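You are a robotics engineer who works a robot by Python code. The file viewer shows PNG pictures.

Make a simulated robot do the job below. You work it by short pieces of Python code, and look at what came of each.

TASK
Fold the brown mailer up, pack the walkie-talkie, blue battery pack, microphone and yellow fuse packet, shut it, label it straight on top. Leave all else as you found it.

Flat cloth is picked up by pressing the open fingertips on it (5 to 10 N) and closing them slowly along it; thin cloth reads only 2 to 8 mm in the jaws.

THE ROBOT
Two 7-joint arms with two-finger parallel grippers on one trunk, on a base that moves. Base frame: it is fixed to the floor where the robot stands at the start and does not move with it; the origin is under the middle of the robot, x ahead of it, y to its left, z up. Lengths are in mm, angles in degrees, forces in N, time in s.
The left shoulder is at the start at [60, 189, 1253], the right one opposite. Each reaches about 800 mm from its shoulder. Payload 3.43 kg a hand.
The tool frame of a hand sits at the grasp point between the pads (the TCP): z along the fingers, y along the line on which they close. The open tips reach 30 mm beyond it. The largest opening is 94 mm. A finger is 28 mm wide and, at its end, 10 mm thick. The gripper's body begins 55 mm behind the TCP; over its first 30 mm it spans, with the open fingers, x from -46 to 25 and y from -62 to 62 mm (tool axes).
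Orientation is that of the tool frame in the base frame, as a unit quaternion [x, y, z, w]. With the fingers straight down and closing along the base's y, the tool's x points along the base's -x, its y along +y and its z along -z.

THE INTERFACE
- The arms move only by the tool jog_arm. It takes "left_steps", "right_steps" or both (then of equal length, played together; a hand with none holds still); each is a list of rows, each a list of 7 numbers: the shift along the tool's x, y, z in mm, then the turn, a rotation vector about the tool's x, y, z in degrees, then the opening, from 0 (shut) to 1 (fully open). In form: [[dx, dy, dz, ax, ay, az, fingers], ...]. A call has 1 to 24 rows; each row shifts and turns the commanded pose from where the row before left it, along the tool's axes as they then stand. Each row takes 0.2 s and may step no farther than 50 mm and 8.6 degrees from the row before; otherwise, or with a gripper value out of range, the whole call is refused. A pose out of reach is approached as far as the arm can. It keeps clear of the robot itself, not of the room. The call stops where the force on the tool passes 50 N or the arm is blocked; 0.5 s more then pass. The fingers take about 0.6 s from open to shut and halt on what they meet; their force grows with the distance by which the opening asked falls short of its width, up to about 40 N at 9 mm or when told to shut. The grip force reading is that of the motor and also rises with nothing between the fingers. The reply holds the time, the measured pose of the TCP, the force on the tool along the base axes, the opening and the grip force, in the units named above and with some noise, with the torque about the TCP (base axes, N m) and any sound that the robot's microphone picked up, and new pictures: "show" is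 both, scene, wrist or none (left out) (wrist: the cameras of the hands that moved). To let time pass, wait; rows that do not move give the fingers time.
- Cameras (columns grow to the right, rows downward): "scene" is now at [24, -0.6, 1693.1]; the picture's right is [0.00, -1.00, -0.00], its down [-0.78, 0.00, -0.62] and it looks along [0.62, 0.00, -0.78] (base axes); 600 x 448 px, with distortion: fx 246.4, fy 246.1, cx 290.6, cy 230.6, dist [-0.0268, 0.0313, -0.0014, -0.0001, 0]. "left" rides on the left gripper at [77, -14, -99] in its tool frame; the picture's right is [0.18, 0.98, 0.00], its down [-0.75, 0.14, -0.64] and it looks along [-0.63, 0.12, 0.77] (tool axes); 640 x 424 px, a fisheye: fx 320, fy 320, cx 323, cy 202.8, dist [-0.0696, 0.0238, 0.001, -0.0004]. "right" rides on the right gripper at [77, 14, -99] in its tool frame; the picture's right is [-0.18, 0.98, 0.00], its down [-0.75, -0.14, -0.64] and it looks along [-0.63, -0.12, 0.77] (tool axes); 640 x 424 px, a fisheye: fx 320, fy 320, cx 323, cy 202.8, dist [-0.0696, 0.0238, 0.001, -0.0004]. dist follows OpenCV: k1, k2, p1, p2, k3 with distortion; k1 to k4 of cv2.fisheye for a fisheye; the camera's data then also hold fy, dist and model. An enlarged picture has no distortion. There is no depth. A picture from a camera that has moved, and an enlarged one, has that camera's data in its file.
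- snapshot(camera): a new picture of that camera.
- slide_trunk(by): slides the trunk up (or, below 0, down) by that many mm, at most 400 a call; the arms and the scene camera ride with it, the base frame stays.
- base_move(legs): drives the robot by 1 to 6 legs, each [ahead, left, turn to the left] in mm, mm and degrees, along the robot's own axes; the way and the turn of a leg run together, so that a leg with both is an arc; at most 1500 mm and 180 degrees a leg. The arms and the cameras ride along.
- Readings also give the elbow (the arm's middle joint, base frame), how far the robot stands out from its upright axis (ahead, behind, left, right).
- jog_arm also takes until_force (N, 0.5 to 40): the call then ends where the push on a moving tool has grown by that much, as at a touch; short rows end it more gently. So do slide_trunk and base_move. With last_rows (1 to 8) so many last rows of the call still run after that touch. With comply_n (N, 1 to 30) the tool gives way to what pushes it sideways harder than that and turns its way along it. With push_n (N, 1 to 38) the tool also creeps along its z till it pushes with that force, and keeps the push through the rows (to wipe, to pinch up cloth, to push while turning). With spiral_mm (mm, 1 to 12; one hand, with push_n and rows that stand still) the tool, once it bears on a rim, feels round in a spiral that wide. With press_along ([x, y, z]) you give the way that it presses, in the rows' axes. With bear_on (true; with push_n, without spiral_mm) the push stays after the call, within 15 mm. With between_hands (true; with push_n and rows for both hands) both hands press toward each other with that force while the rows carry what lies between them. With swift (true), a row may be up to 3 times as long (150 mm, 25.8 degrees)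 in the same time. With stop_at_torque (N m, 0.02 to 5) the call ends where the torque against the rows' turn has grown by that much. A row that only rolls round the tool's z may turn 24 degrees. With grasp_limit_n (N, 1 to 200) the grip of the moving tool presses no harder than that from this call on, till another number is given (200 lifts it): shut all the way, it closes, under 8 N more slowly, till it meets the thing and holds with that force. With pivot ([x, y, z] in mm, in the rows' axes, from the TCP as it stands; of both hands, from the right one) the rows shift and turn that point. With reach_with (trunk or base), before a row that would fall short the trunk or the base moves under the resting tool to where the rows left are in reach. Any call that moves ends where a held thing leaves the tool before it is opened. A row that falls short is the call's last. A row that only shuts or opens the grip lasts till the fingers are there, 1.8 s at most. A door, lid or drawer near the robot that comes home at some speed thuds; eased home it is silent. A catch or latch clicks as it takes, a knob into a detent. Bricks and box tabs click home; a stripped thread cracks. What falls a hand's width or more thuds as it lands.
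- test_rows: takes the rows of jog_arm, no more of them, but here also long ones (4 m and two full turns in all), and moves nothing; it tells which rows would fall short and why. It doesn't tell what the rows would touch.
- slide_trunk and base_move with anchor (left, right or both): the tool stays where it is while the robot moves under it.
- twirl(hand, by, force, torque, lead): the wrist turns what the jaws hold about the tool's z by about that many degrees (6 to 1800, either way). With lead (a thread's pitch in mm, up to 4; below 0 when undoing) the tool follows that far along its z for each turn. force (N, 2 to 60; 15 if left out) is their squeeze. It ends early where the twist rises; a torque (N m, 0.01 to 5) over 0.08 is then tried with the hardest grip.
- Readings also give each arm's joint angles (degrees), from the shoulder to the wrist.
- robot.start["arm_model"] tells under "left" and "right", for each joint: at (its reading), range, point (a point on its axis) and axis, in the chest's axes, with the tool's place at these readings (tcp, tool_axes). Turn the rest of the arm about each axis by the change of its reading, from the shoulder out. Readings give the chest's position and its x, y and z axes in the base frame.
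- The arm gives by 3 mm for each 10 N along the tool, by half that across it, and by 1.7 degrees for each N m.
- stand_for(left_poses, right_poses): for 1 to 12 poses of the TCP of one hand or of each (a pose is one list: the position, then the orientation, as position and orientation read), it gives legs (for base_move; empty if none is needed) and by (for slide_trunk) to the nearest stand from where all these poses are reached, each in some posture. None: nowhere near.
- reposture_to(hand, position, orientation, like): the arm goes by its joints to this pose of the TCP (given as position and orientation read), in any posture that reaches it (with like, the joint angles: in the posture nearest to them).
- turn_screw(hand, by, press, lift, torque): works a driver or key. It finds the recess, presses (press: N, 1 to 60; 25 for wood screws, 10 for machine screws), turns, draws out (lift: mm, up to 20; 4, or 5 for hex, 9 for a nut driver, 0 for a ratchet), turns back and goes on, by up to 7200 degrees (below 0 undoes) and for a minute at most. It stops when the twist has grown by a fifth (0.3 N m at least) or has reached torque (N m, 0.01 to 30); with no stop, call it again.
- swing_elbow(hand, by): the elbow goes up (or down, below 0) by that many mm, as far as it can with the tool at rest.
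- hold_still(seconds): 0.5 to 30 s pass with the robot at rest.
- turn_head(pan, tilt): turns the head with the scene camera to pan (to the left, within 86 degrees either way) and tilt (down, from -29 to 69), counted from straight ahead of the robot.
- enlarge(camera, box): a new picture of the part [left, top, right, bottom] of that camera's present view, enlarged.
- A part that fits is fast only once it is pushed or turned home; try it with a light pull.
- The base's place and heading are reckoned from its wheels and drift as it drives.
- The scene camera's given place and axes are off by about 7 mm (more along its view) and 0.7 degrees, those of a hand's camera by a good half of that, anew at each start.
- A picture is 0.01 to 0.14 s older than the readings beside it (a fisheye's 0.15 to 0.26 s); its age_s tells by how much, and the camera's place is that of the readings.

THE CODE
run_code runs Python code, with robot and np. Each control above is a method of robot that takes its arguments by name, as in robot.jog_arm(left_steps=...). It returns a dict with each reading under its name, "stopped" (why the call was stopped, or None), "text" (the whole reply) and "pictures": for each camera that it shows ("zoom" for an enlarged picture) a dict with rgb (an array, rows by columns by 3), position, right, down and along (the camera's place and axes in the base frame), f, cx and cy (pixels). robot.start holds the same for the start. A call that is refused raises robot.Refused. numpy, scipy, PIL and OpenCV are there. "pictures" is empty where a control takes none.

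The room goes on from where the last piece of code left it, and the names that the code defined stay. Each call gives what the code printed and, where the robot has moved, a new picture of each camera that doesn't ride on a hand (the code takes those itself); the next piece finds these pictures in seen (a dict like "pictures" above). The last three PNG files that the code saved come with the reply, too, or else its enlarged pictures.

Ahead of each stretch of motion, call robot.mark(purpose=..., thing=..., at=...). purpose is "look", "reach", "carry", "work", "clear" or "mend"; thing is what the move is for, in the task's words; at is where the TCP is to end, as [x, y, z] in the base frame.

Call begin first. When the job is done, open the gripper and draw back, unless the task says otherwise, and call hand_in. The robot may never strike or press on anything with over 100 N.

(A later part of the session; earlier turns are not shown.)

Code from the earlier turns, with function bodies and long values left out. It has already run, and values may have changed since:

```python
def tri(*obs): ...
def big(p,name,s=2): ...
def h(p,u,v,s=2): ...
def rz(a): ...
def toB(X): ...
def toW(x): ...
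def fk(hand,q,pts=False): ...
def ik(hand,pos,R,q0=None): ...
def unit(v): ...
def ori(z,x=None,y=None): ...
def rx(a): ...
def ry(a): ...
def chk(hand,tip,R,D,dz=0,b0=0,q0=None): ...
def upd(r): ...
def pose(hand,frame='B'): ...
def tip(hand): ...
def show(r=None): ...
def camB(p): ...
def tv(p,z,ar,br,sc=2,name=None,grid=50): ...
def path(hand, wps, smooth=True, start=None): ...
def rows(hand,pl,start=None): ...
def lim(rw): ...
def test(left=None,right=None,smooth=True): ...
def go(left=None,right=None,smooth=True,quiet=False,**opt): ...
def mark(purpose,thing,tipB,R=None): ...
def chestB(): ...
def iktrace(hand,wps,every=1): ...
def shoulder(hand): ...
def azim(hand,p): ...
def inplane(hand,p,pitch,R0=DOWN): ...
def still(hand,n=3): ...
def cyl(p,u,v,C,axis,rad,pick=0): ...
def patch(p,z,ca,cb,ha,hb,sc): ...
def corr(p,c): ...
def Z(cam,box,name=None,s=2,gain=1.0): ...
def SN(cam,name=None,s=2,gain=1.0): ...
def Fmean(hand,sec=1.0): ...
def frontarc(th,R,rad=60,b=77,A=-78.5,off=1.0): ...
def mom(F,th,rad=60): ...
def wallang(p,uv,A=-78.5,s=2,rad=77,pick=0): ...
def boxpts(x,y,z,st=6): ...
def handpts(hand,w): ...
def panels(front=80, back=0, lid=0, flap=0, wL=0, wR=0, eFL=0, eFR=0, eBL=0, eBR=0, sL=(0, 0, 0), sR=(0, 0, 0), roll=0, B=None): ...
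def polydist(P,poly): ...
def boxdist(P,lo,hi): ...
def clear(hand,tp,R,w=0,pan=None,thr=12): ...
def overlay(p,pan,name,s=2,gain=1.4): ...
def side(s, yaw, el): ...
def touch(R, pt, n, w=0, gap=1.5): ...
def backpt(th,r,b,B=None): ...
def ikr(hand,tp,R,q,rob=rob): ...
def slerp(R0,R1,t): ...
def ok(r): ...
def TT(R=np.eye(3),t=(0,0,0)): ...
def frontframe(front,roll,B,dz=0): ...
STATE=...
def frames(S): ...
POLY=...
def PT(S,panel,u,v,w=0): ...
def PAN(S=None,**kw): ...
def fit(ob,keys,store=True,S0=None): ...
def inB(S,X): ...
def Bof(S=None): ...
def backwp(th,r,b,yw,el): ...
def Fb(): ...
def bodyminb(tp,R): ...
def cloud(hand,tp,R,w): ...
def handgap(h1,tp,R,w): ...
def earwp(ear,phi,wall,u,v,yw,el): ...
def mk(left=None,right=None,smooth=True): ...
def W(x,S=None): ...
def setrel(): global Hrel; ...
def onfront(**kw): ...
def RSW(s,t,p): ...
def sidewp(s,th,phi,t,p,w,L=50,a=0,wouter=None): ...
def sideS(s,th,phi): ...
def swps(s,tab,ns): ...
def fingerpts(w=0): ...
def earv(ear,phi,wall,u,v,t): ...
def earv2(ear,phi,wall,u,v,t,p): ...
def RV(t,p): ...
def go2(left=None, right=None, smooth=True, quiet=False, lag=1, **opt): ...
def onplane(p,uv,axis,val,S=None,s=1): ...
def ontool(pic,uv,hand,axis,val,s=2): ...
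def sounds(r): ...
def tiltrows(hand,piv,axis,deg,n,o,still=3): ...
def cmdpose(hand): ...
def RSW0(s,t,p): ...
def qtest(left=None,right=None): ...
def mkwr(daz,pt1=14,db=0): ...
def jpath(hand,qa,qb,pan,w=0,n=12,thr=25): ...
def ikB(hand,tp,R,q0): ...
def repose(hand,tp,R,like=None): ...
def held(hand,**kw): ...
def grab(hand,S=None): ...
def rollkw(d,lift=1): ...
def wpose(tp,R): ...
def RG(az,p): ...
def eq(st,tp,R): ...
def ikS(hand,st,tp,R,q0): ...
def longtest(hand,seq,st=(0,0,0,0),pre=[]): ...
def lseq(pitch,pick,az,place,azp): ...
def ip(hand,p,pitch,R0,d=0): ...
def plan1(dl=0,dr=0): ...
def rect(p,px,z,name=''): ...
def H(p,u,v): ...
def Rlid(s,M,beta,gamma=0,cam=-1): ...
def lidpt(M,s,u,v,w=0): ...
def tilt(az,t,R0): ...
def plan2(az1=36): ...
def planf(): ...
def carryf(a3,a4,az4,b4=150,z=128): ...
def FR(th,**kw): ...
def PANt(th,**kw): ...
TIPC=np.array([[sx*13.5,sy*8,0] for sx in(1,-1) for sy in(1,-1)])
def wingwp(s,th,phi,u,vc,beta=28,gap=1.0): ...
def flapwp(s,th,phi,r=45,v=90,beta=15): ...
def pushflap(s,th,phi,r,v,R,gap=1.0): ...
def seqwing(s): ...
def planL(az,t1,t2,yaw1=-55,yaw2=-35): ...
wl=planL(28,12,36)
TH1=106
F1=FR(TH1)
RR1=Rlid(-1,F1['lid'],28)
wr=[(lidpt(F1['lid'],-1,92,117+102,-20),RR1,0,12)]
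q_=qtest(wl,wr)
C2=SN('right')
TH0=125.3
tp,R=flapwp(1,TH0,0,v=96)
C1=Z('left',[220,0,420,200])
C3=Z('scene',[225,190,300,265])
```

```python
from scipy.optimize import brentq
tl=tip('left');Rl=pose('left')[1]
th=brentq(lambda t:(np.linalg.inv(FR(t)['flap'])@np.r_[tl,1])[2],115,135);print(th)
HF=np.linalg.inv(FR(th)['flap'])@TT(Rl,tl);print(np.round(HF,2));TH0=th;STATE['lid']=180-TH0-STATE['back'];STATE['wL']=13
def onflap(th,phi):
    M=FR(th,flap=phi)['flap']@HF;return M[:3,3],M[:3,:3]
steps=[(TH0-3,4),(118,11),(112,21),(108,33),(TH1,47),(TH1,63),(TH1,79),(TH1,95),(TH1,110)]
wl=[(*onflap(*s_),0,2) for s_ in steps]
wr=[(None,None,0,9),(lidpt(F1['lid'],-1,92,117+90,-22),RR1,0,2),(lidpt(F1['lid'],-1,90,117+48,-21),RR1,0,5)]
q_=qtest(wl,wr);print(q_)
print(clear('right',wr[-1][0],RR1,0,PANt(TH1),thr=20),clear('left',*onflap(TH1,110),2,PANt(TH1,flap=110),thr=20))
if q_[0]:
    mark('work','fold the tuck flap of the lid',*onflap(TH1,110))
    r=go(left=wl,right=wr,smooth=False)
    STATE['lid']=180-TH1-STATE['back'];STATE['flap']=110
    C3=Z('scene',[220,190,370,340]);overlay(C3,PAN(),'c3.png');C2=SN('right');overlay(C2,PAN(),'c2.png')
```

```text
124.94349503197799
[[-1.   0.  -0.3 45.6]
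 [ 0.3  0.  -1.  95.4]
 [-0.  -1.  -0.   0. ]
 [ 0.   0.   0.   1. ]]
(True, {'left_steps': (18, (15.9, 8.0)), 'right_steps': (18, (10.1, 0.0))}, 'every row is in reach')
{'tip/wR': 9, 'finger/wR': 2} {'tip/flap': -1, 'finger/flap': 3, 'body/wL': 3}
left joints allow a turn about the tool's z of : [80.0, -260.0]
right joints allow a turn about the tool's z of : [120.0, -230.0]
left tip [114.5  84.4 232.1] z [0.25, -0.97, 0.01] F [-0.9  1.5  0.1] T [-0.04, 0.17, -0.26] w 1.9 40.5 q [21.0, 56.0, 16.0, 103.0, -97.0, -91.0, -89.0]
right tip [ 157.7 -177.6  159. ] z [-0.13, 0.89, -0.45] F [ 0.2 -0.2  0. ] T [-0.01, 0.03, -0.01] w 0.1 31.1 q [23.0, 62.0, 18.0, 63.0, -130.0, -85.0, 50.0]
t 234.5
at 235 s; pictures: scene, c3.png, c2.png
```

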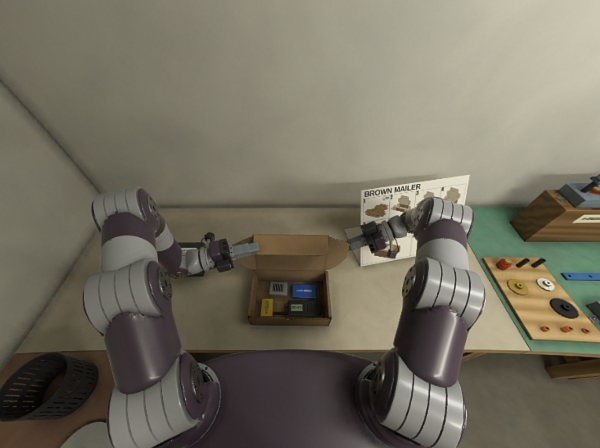

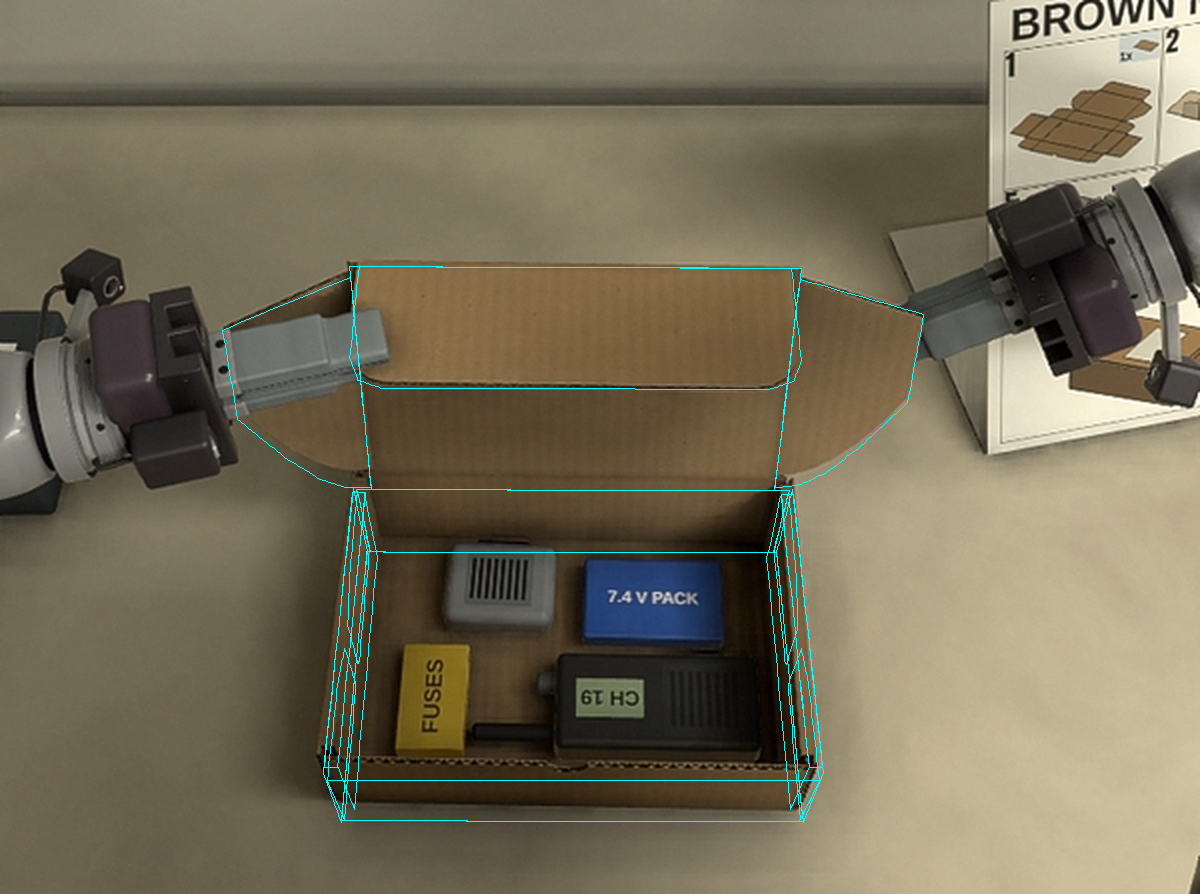

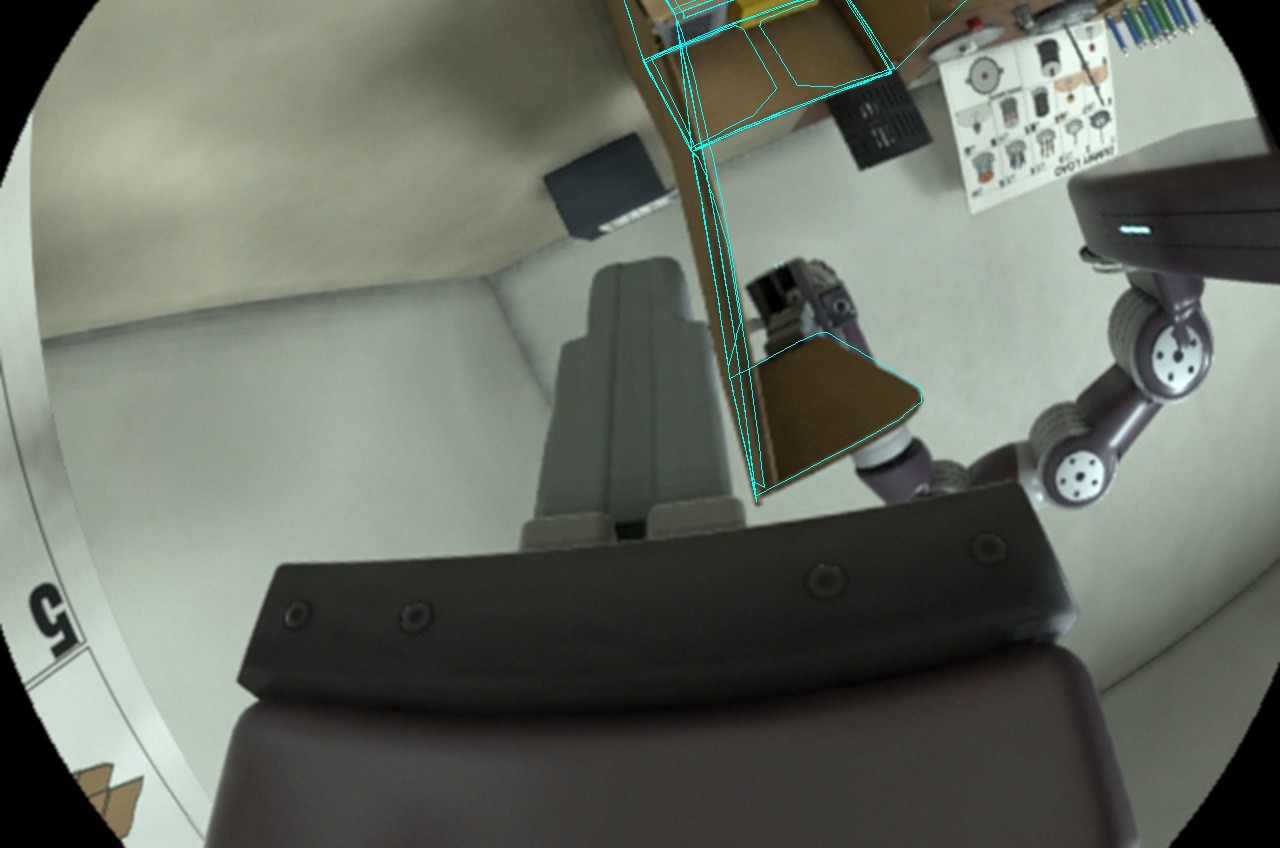

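```python
import inspect
print(STATE, TH1)
print(POLY)
print(TIPC)
S1=SN('scene','s1.png',2,1.2)
overlay(C3,PAN(),'c3o.png')
big(C3,'c3.png',2)
```

```text
{'a': 33.5, 'b': -10.3, 'yaw': -0.47516393142145663, 'pitch': -0.17029324382330502, 'roll': 0.46509490796404024, 'dz': 0, 'front': 87.21229140057068, 'back': 89.9114058748068, 'lid': -15.911405874806803, 'flap': 110, 'wL': 13, 'wR': 0, 'eFL': 90, 'eFR': 90, 'eBL': 90, 'eBR': 90, 'oL': 90, 'rL': 90, 'iL': 90, 'oR': 90, 'rR': 90, 'iR': 90} 106
{'base': [(-81.3, -127.5), (81.3, -127.5), (81.3, 127.5), (-81.3, 127.5)], 'front': [(0, -125.5), (0, 125.5), (-77.3, 125.5), (-77.3, -125.5)], 'back': [(0, -125.5), (0, 125.5), (78, 125.5), (78, -125.5)], 'lid': [(0, -117), (0, 117), (160, 117), (160, -117)], 'flap': [(0, -112), (0, 112), (55, 112), (67, 107), (71.5, 95), (71.5, -95), (67, -107), (55, -112)], 'eFL': [(-3, 0), (-3, 72), (-7, 75.5), (-60, 75.5), (-72, 51), (-76, 0)], 'eBL': [(3, 0), (3, 72), (7, 75.5), (60, 75.5), (72, 51), (76, 0)], 'wL': [(2, 0), (5, 15), (14, 28), (35, 46), (68, 68), (130, 68), (153, 0)], 'outL': [(-82, 0), (82, 0), (82, 78.5), (-82, 78.5)], 'rimL': [(-79, 0), (79, 0), (79, 7), (-79, 7)], 'inL': [(-78.5, 0), (78.5, 0), (76, 75), (-76, 75)], 'eFR': [(-3, 0), (-3, -72), (-7, -75.5), (-60, -75.5), (-72, -51), (-76, 0)], 'eBR': [(3, 0), (3, -72), (7, -75.5), (60, -75.5), (72, -51), (76, 0)], 'wR': [(2, 0), (5, -15), (14, -28), (35, -46), (68, -68), (130, -68), (153, 0)], 'outR': [(-82, 0), (82, 0), (82, -78.5), (-82, -78.5)], 'rimR': [(-79, 0), (79, 0), (79, -7), (-79, -7)], 'inR': [(-78.5, 0), (78.5, 0), (76, -75), (-76, -75)]}
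[[ 13.5   8.    0. ]
 [ 13.5  -8.    0. ]
 [-13.5   8.    0. ]
 [-13.5  -8.    0. ]]
at 235 s; pictures: s1.png, c3o.png, c3.png
```

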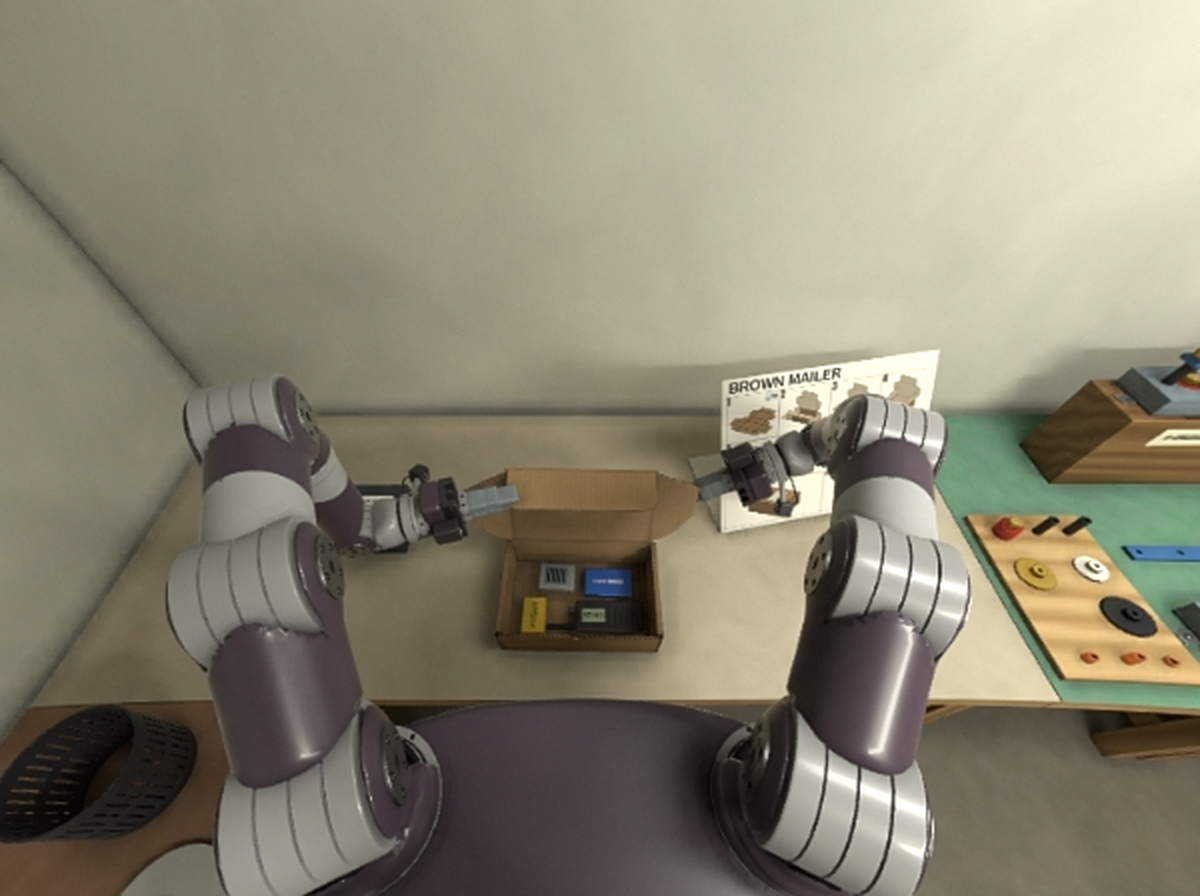

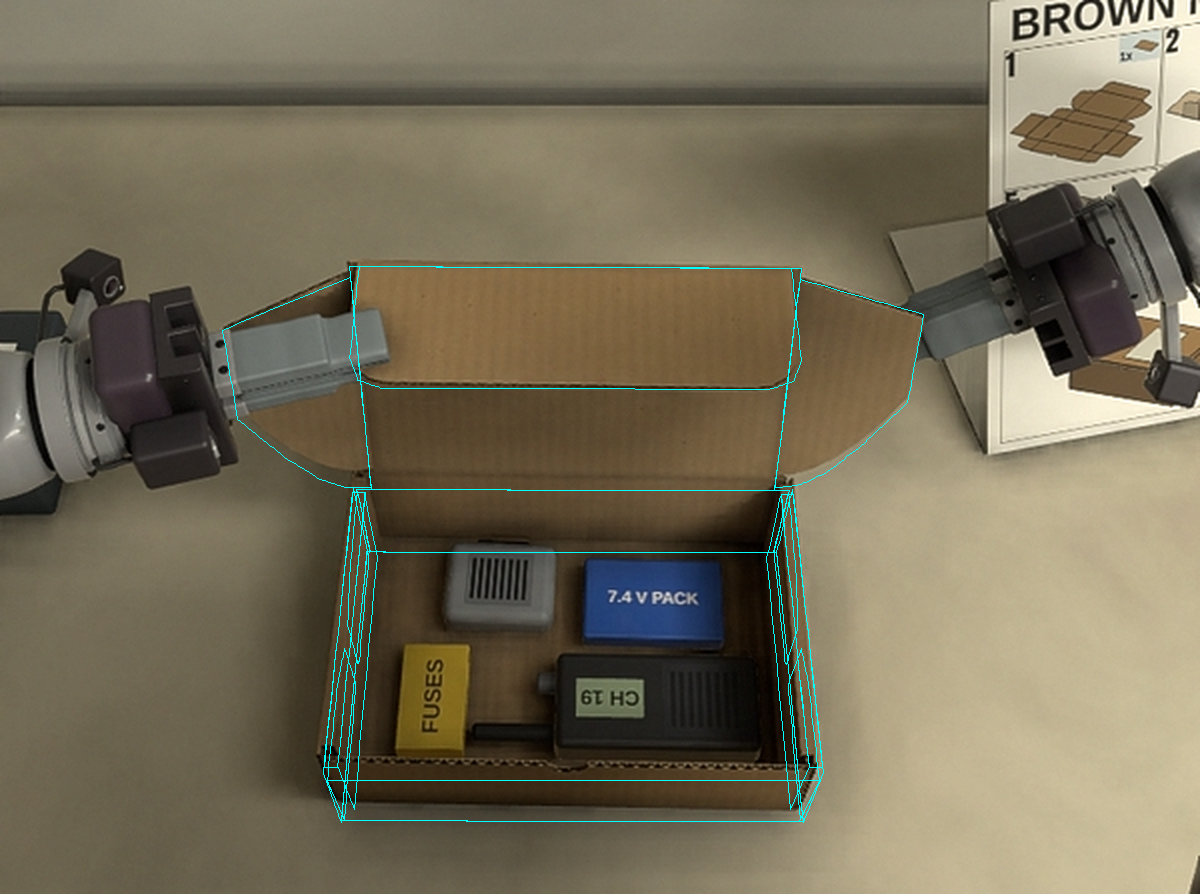

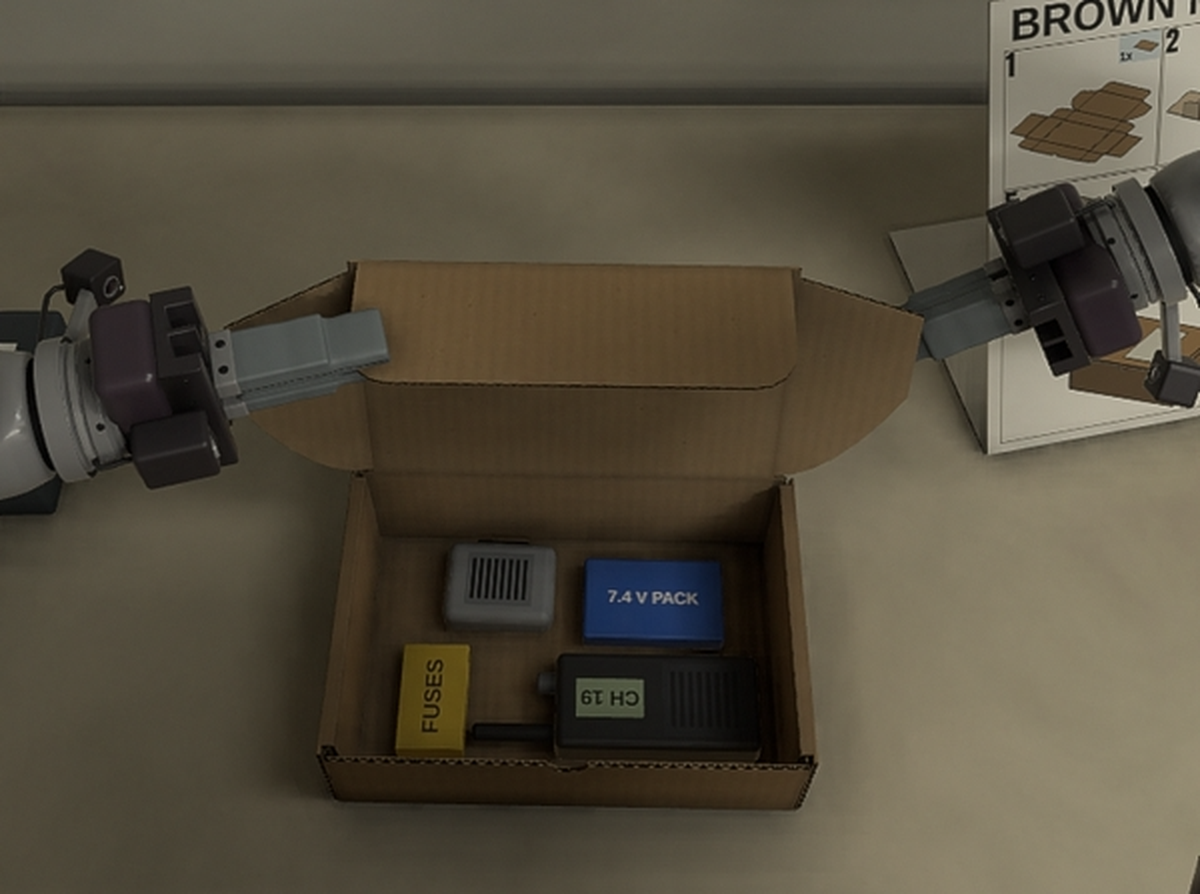

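```python
D1=Z('scene',[240,225,360,335],'d1.png',2,1.7)
D2=SN('right','d2.png',2,1.4)
D3=SN('left','d3.png',2,1.4)
print(D1['rgb'].shape)
```

```text
(447, 600, 3)
at 235 s; pictures: d1.png, d2.png, d3.png
```

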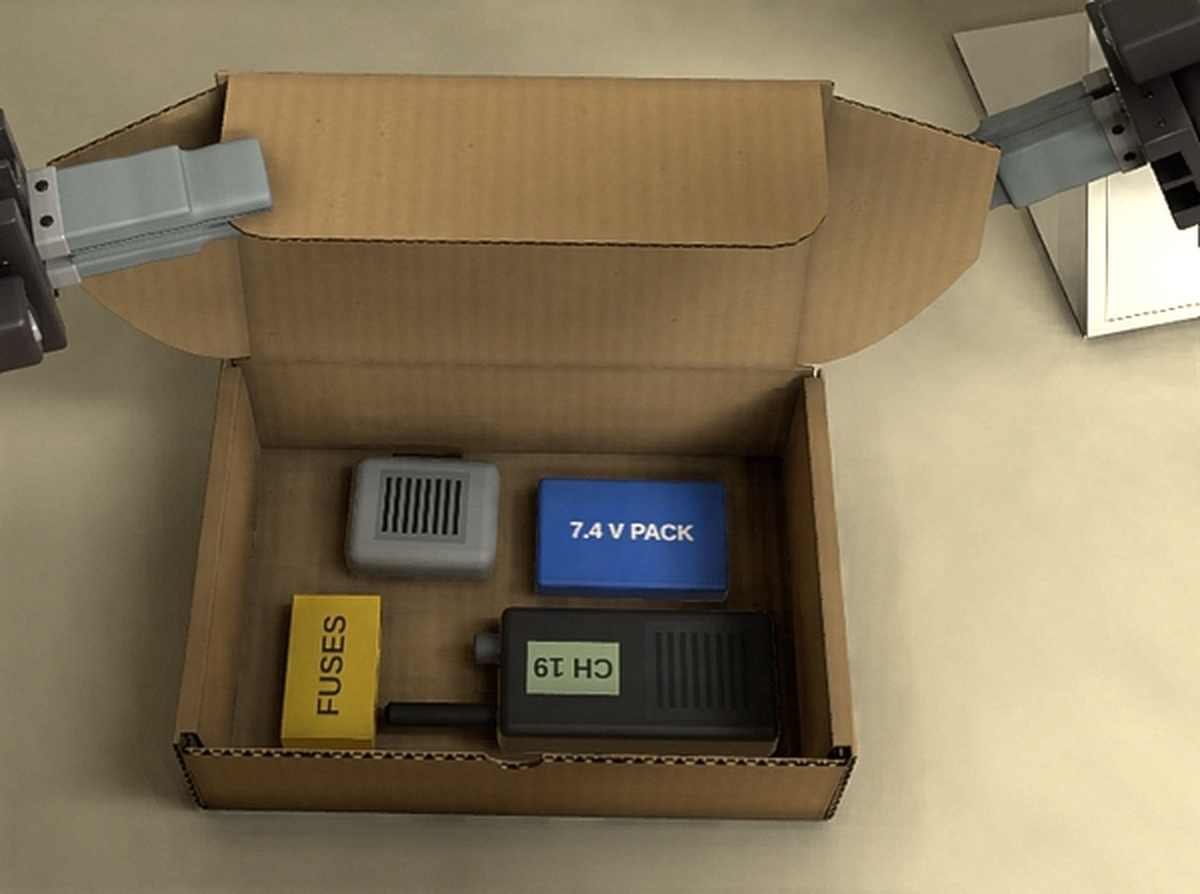

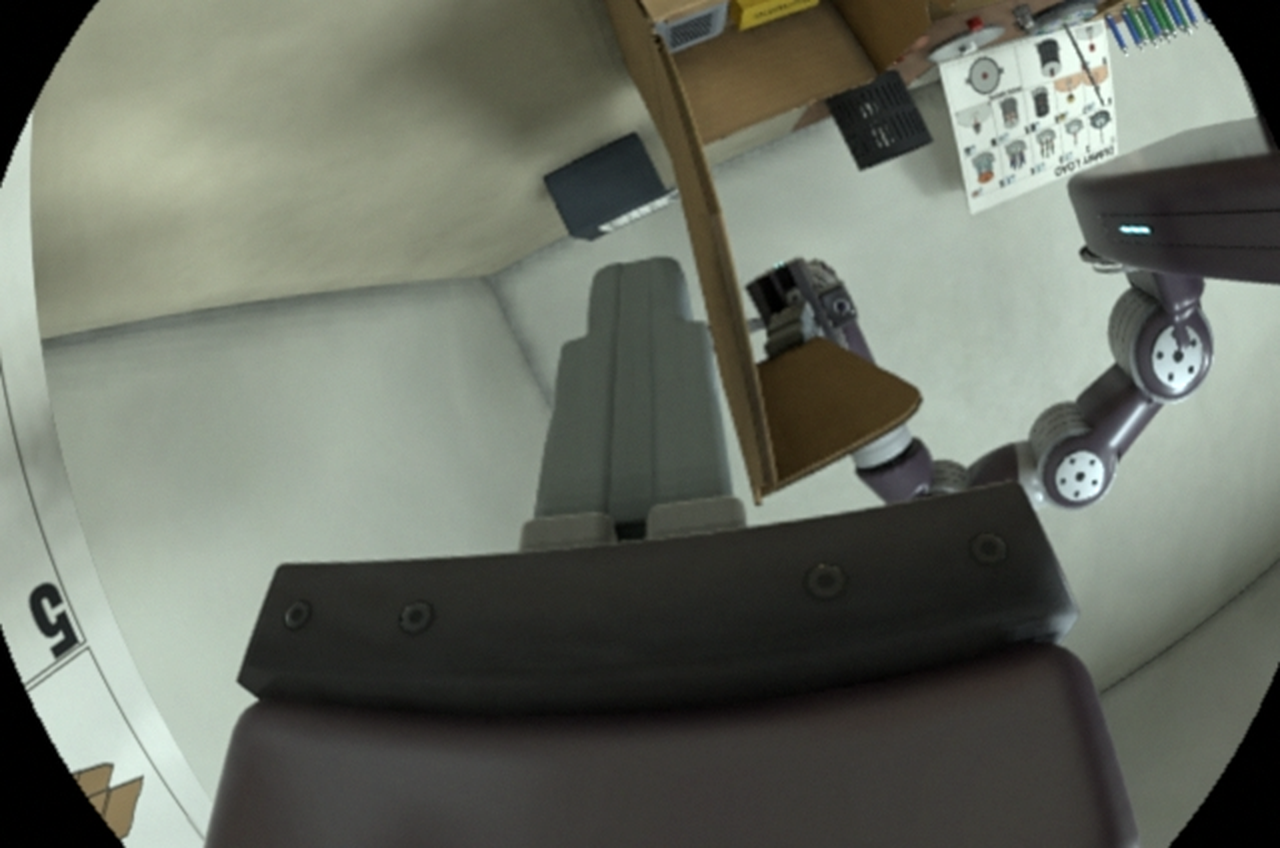

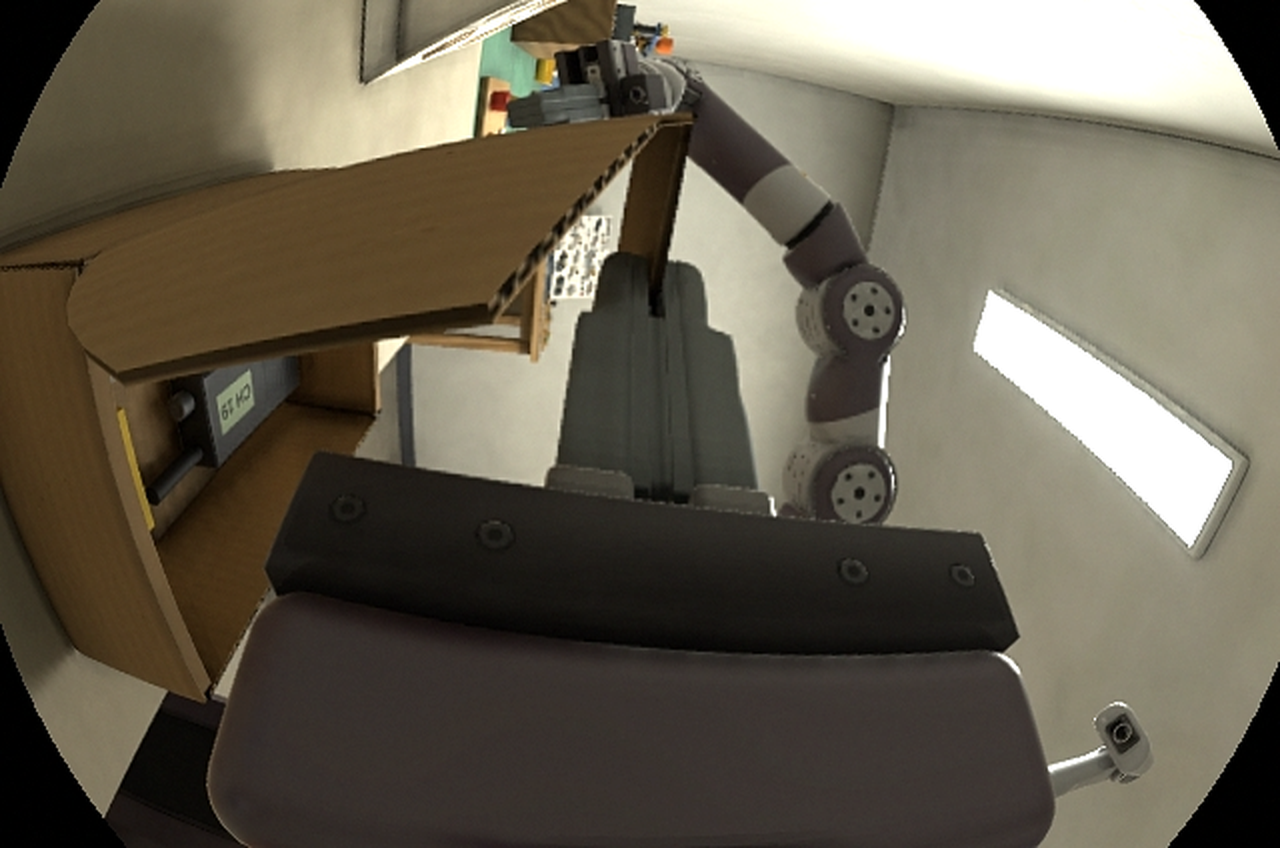

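```python
ob=[(D1,(180,747),'front',-77.3,125.5,0),(D1,(853,763),'front',-77.3,-125.5,0),
(D1,(200,808),'base',-82,127,-1),(D1,(828,820),'base',-82,-127,-1),
(D1,(260,446),'base',80,119,1),(D1,(783,455),'base',80,-119,1),
(D1,(249,361),'lid',1,117,1),(D1,(800,366),'lid',1,-117,1),
(D1,(216,72),'lid',160,117,0),(D1,(833,82),'lid',160,-117,0),
(D1,(1000,149),'wR',130,-68,0),(D1,(978,259),'wR',68,-68,0),
(D1,(50,165),'wL',130,68,0),
(D3,(493,312),'wL',130,68,0),(D3,(124,378),'wL',68,68,0),(D3,(688,118),'lid',160,117,0),
(D2,(760,498),'lid',160,-117,0)]
SB=dict(STATE)
fit(ob,['a','b','yaw','lid','wL','wR','front','back'],store=False)
fit(ob,['a','b','yaw','lid','wL','wR','front','back','pitch','roll'],store=False)
fit(ob,['a','b','yaw','lid','wL','wR','front','back'],store=True,S0=dict(STATE,pitch=0,roll=0));STATE.update(pitch=0,roll=0)
overlay(D1,PAN(),'d1o.png');overlay(D2,PAN(),'d2o.png');overlay(D3,PAN(),'d3o.png')
show()
```

```text
{'a': 43.5, 'b': -8.7, 'yaw': -1.3, 'lid': -12.7, 'wL': 15.9, 'wR': 0.9, 'front': 86.8, 'back': 90.3} res [1.7 1.6 1.8 1.1 1.  1.5 0.2 2.7 0.9 0.9 1.3 0.7 1.6 3.5 1.  4.  3. ]
{'a': 44.0, 'b': -9.0, 'yaw': -1.4, 'lid': -11.2, 'wL': 17.4, 'wR': 0.6, 'front': 85.9, 'back': 89.9, 'pitch': -0.8, 'roll': 0.3} res [1.5 1.7 2.  1.2 1.8 1.5 0.9 2.5 1.5 1.1 0.8 0.7 0.9 1.5 1.9 2.9 1.6]
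{'a': 43.8, 'b': -9.2, 'yaw': -1.6, 'lid': -12.3, 'wL': 17.3, 'wR': 1.2, 'front': 87.0, 'back': 89.8} res [1.4 2.  2.3 0.8 1.9 0.6 0.5 2.3 0.6 0.2 1.1 0.7 1.3 1.8 1.9 3.5 3.1]
left tip [114.5  84.4 232.1] z [0.25, -0.97, 0.01] F [-0.9  1.5  0.1] T [-0.04, 0.17, -0.26] w 1.9 40.5 q [21.0, 56.0, 16.0, 103.0, -97.0, -91.0, -89.0]
right tip [ 157.7 -177.6  159. ] z [-0.13, 0.89, -0.45] F [ 0.2 -0.2  0. ] T [-0.01, 0.03, -0.01] w 0.1 31.1 q [23.0, 62.0, 18.0, 63.0, -130.0, -85.0, 50.0]
t 234.5
at 235 s; pictures: d1o.png, d2o.png, d3o.png
```

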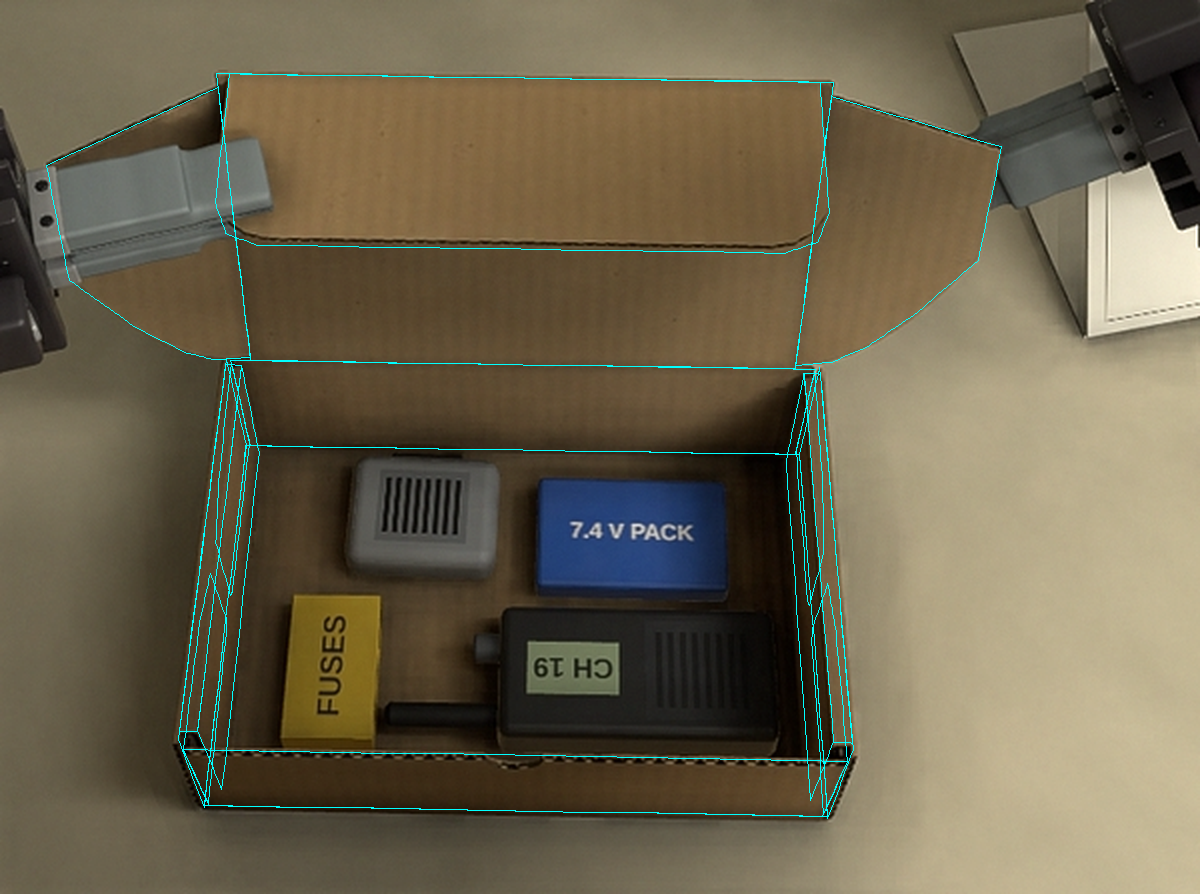

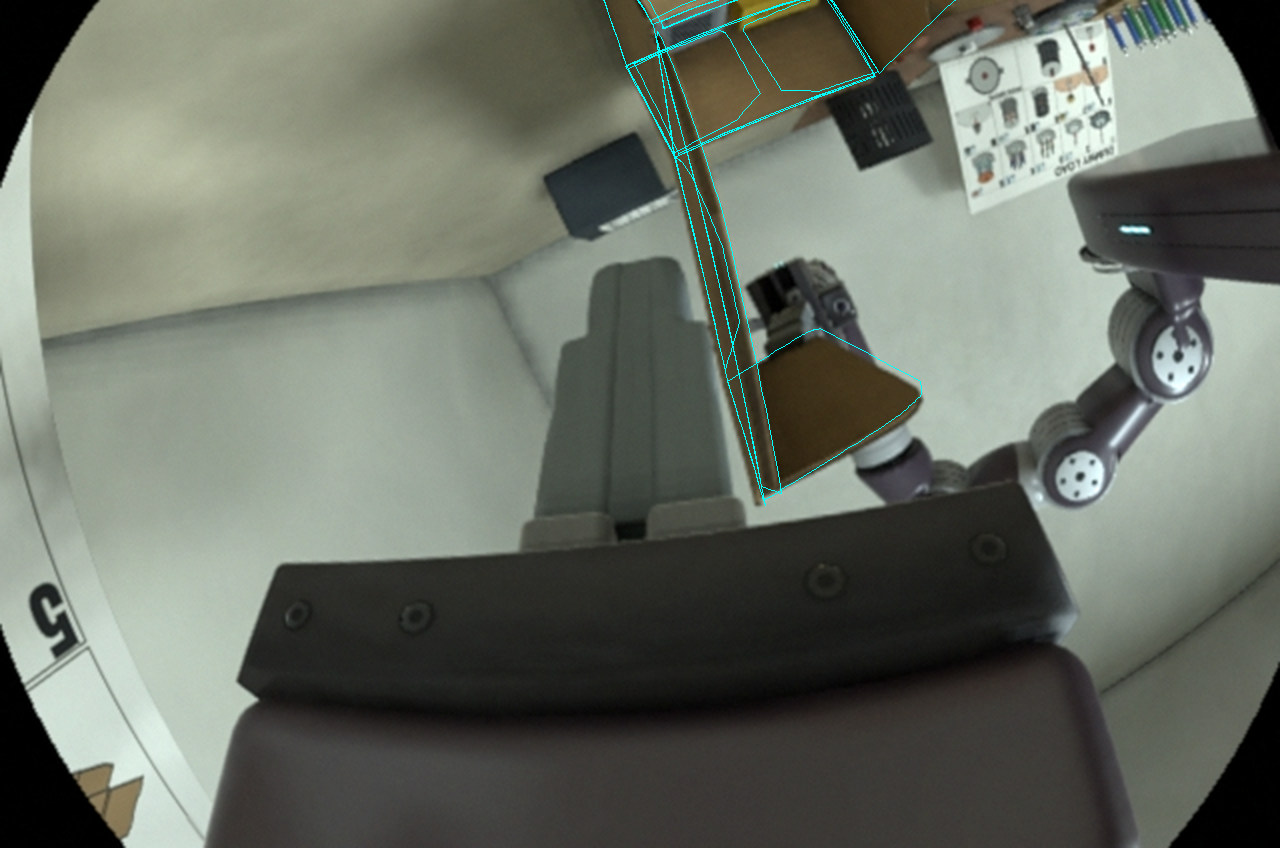

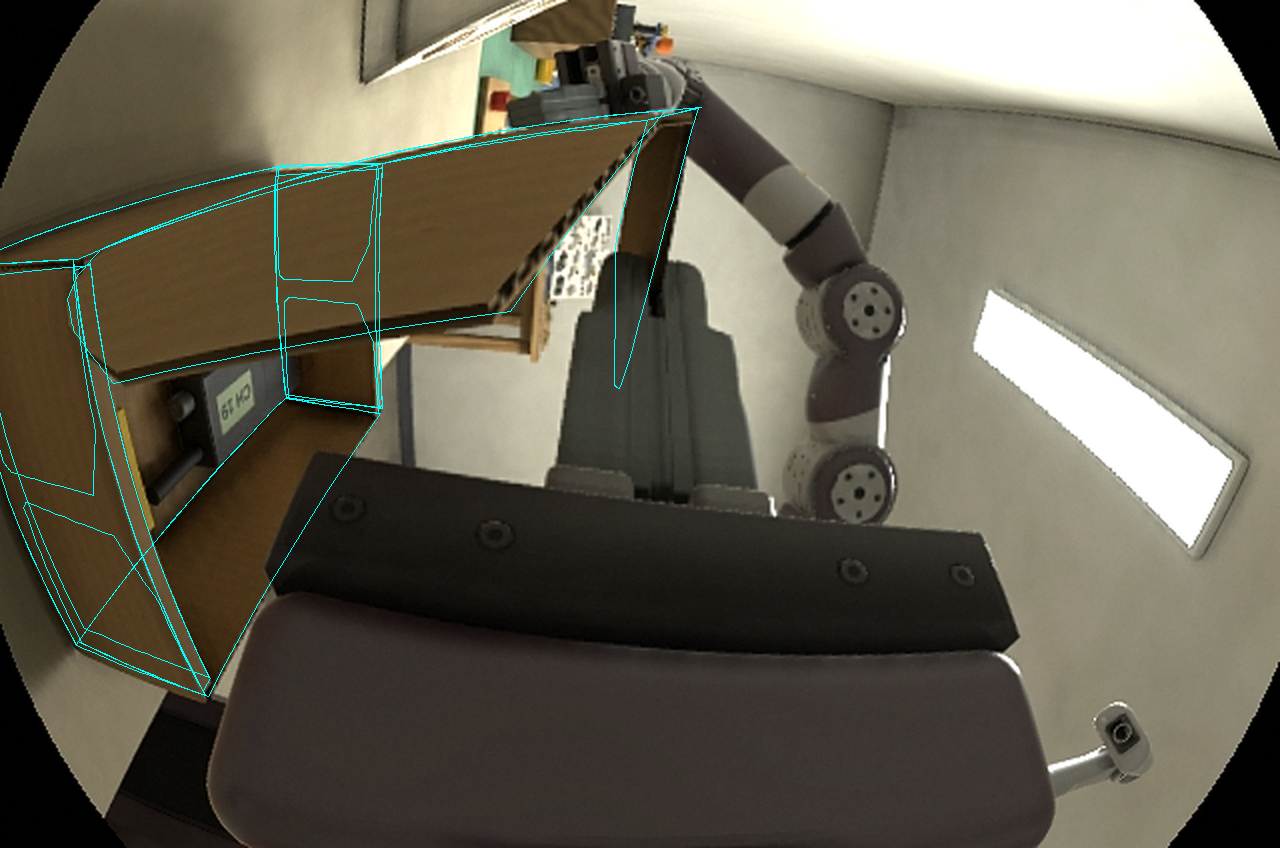

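```python
TH1=180-STATE['back']-STATE['lid'];print(TH1)
p,R=pose('left');tp=tip('left')
L=FR(TH1)['lid'];Li=np.linalg.inv(L)
print('tip in lid',(Li@np.r_[tp,1])[:3]);print(np.round(L[:3,:3].T@R,3))
print('old HF',np.round(HF,2))
for ph in (104,106,108,110,112):
    M=FR(TH1,flap=ph)['flap'];Hh=np.linalg.inv(M)@TT(R,tp);print(ph,np.round(Hh[:3,3],1),np.round(Hh[:3,1],3))
print('right tip in lid',(Li@np.r_[tip('right'),1])[:3]);print(np.round(L[:3,:3].T@pose('right')[1],3))
for ph,u,v in [(5,92,47),(25,100,45),(50,108,42),(75,116,40),(100,122,38)]:
    t,Q=wingwp(-1,TH1,ph,u,v);print(ph,t,(Li@np.r_[t,1])[:3],clear('right',t,Q,0,{k:v for k,v in PANt(TH1,wR=ph,flap=55).items() if k in('lid','flap','wR','rimR','back')},8))
```

```text
102.50016941065799
tip in lid [147.1  95.6  46.4]
[[ 0.3  1.   0.1]
 [ 0.3 -0.  -1. ]
 [-0.9  0.3 -0.3]]
old HF [[-1.   0.  -0.3 45.6]
 [ 0.3  0.  -1.  95.4]
 [-0.  -1.  -0.   0. ]
 [ 0.   0.   0.   1. ]]
104 [48.1 95.6  1.3] [ 0. -0. -1.]
106 [48.1 95.6 -0.3] [-0. -0. -1.]
108 [48.1 95.6 -2. ] [-0. -0. -1.]
110 [48.  95.6 -3.7] [-0.1 -0.  -1. ]
112 [47.8 95.6 -5.4] [-0.1 -0.  -1. ]
right tip in lid [  86.6 -165.2  -18.6]
[[-0.9  0.1 -0.5]
 [-0.5 -0.   0.9]
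 [ 0.1  1.   0.1]]
5 [ 144.9 -178.2  163.1] [  87.8 -166.2   -5.3] {'tip/wR': -1, 'finger/wR': -1}
25 [ 130.3 -175.9  167.3] [  88.7 -164.3   10. ] {'tip/wR': -1, 'finger/wR': -1}
50 [ 119.  -162.4  177.4] [  96.1 -151.1   23.5] {'tip/wR': -1}
75 [ 113.7 -146.1  186.9] [ 104.1 -134.9   31.3] {'tip/wR': -1}
100 [ 103.5 -129.   195.4] [ 110.1 -118.1   43.5] {'tip/wR': -1}
at 235 s; pictures: none, as the robot has not moved
```

```python
p,R=cmdpose('left');tp=p+30*R[:,2]
HF=np.linalg.inv(FR(TH1,flap=106)['flap'])@TT(R,tp)
wl=[(*onflap(TH1,ph),0,1) for ph in np.linspace(106,60,8)[1:]]
wr=[(tip('right'),pose('right')[1],0,4),(*wingwp(-1,TH1,5,94,46),0,3),(*wingwp(-1,TH1,30,102,45),0,5)]
test(wl,wr)
iktrace('left',wl,2)
for ph in (90,75,60):
    t,Q=onflap(TH1,ph);print(ph,t,clear('left',t,Q,2,{k:v for k,v in PANt(TH1,flap=ph).items() if k in('lid','wL','rimL','back')},15))
```

```text
{'left_steps': (12, (np.float64(6.4), np.float64(6.6))), 'right_steps': (12, (np.float64(6.2), np.float64(1.4)))}
every row is in reach
1 [ 21.3  54.5  15.2 104.7 -97.  -89.4 -81.7] 0.0
3 [ 21.   51.3  13.1 107.3 -97.9 -86.2 -66.3] 0.0
5 [ 20.4  49.   10.5 108.3 -99.6 -83.7 -49.7] 0.0
7 [  19.5   47.9    7.7  107.6 -102.2  -82.   -32.1] 0.0
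90 [115.9  83.9 245.3] {}
75 [120.3  83.8 257. ] {}
60 [127.5  83.6 267.2] {}
at 235 s; pictures: scene
```

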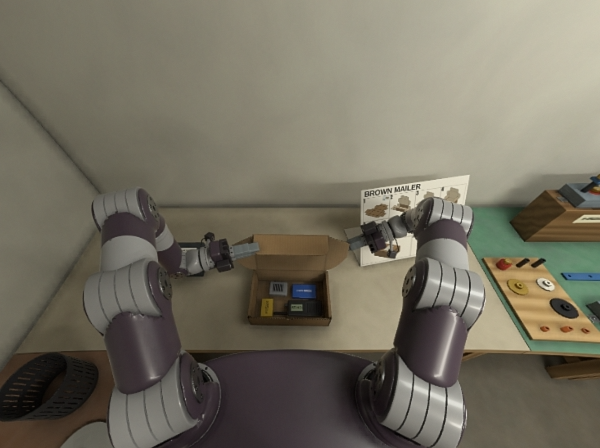

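```python
mark('work','right wing of the brown mailer',wr[-1][0],wr[-1][1])
r=go(wl,wr);sounds(r)
STATE.update(flap=60,wR=30)
E1=Z('scene',[240,215,360,335],'e1.png',2,1.7)
overlay(E1,PAN(),'e1o.png')
E2=SN('right');overlay(E2,PAN(),'e2o.png')
```

```text
left joints allow a turn about the tool's z of : [140.0, -200.0]
right joints allow a turn about the tool's z of : [130.0, -220.0]
left tip [126.7  80.1 266.6] z [0.17, -0.97, -0.18] F [-1.5  0.2  1.5] T [-0.43, 0.07, -0.53] w 1.9 40.2 q [19.0, 47.0, 9.0, 107.0, -102.0, -83.0, -32.0]
right tip [ 129.  -174.6  169.3] z [-0.07, 0.89, -0.45] F [ 2.6 -0.6 -3.4] T [-0.09, -0.06, -0.09] w 0.1 31.5 q [25.0, 52.0, 24.0, 74.0, -128.0, -80.0, 40.0]
t 237.2
at 237 s; pictures: scene, e1.png, e1o.png, e2o.png
```

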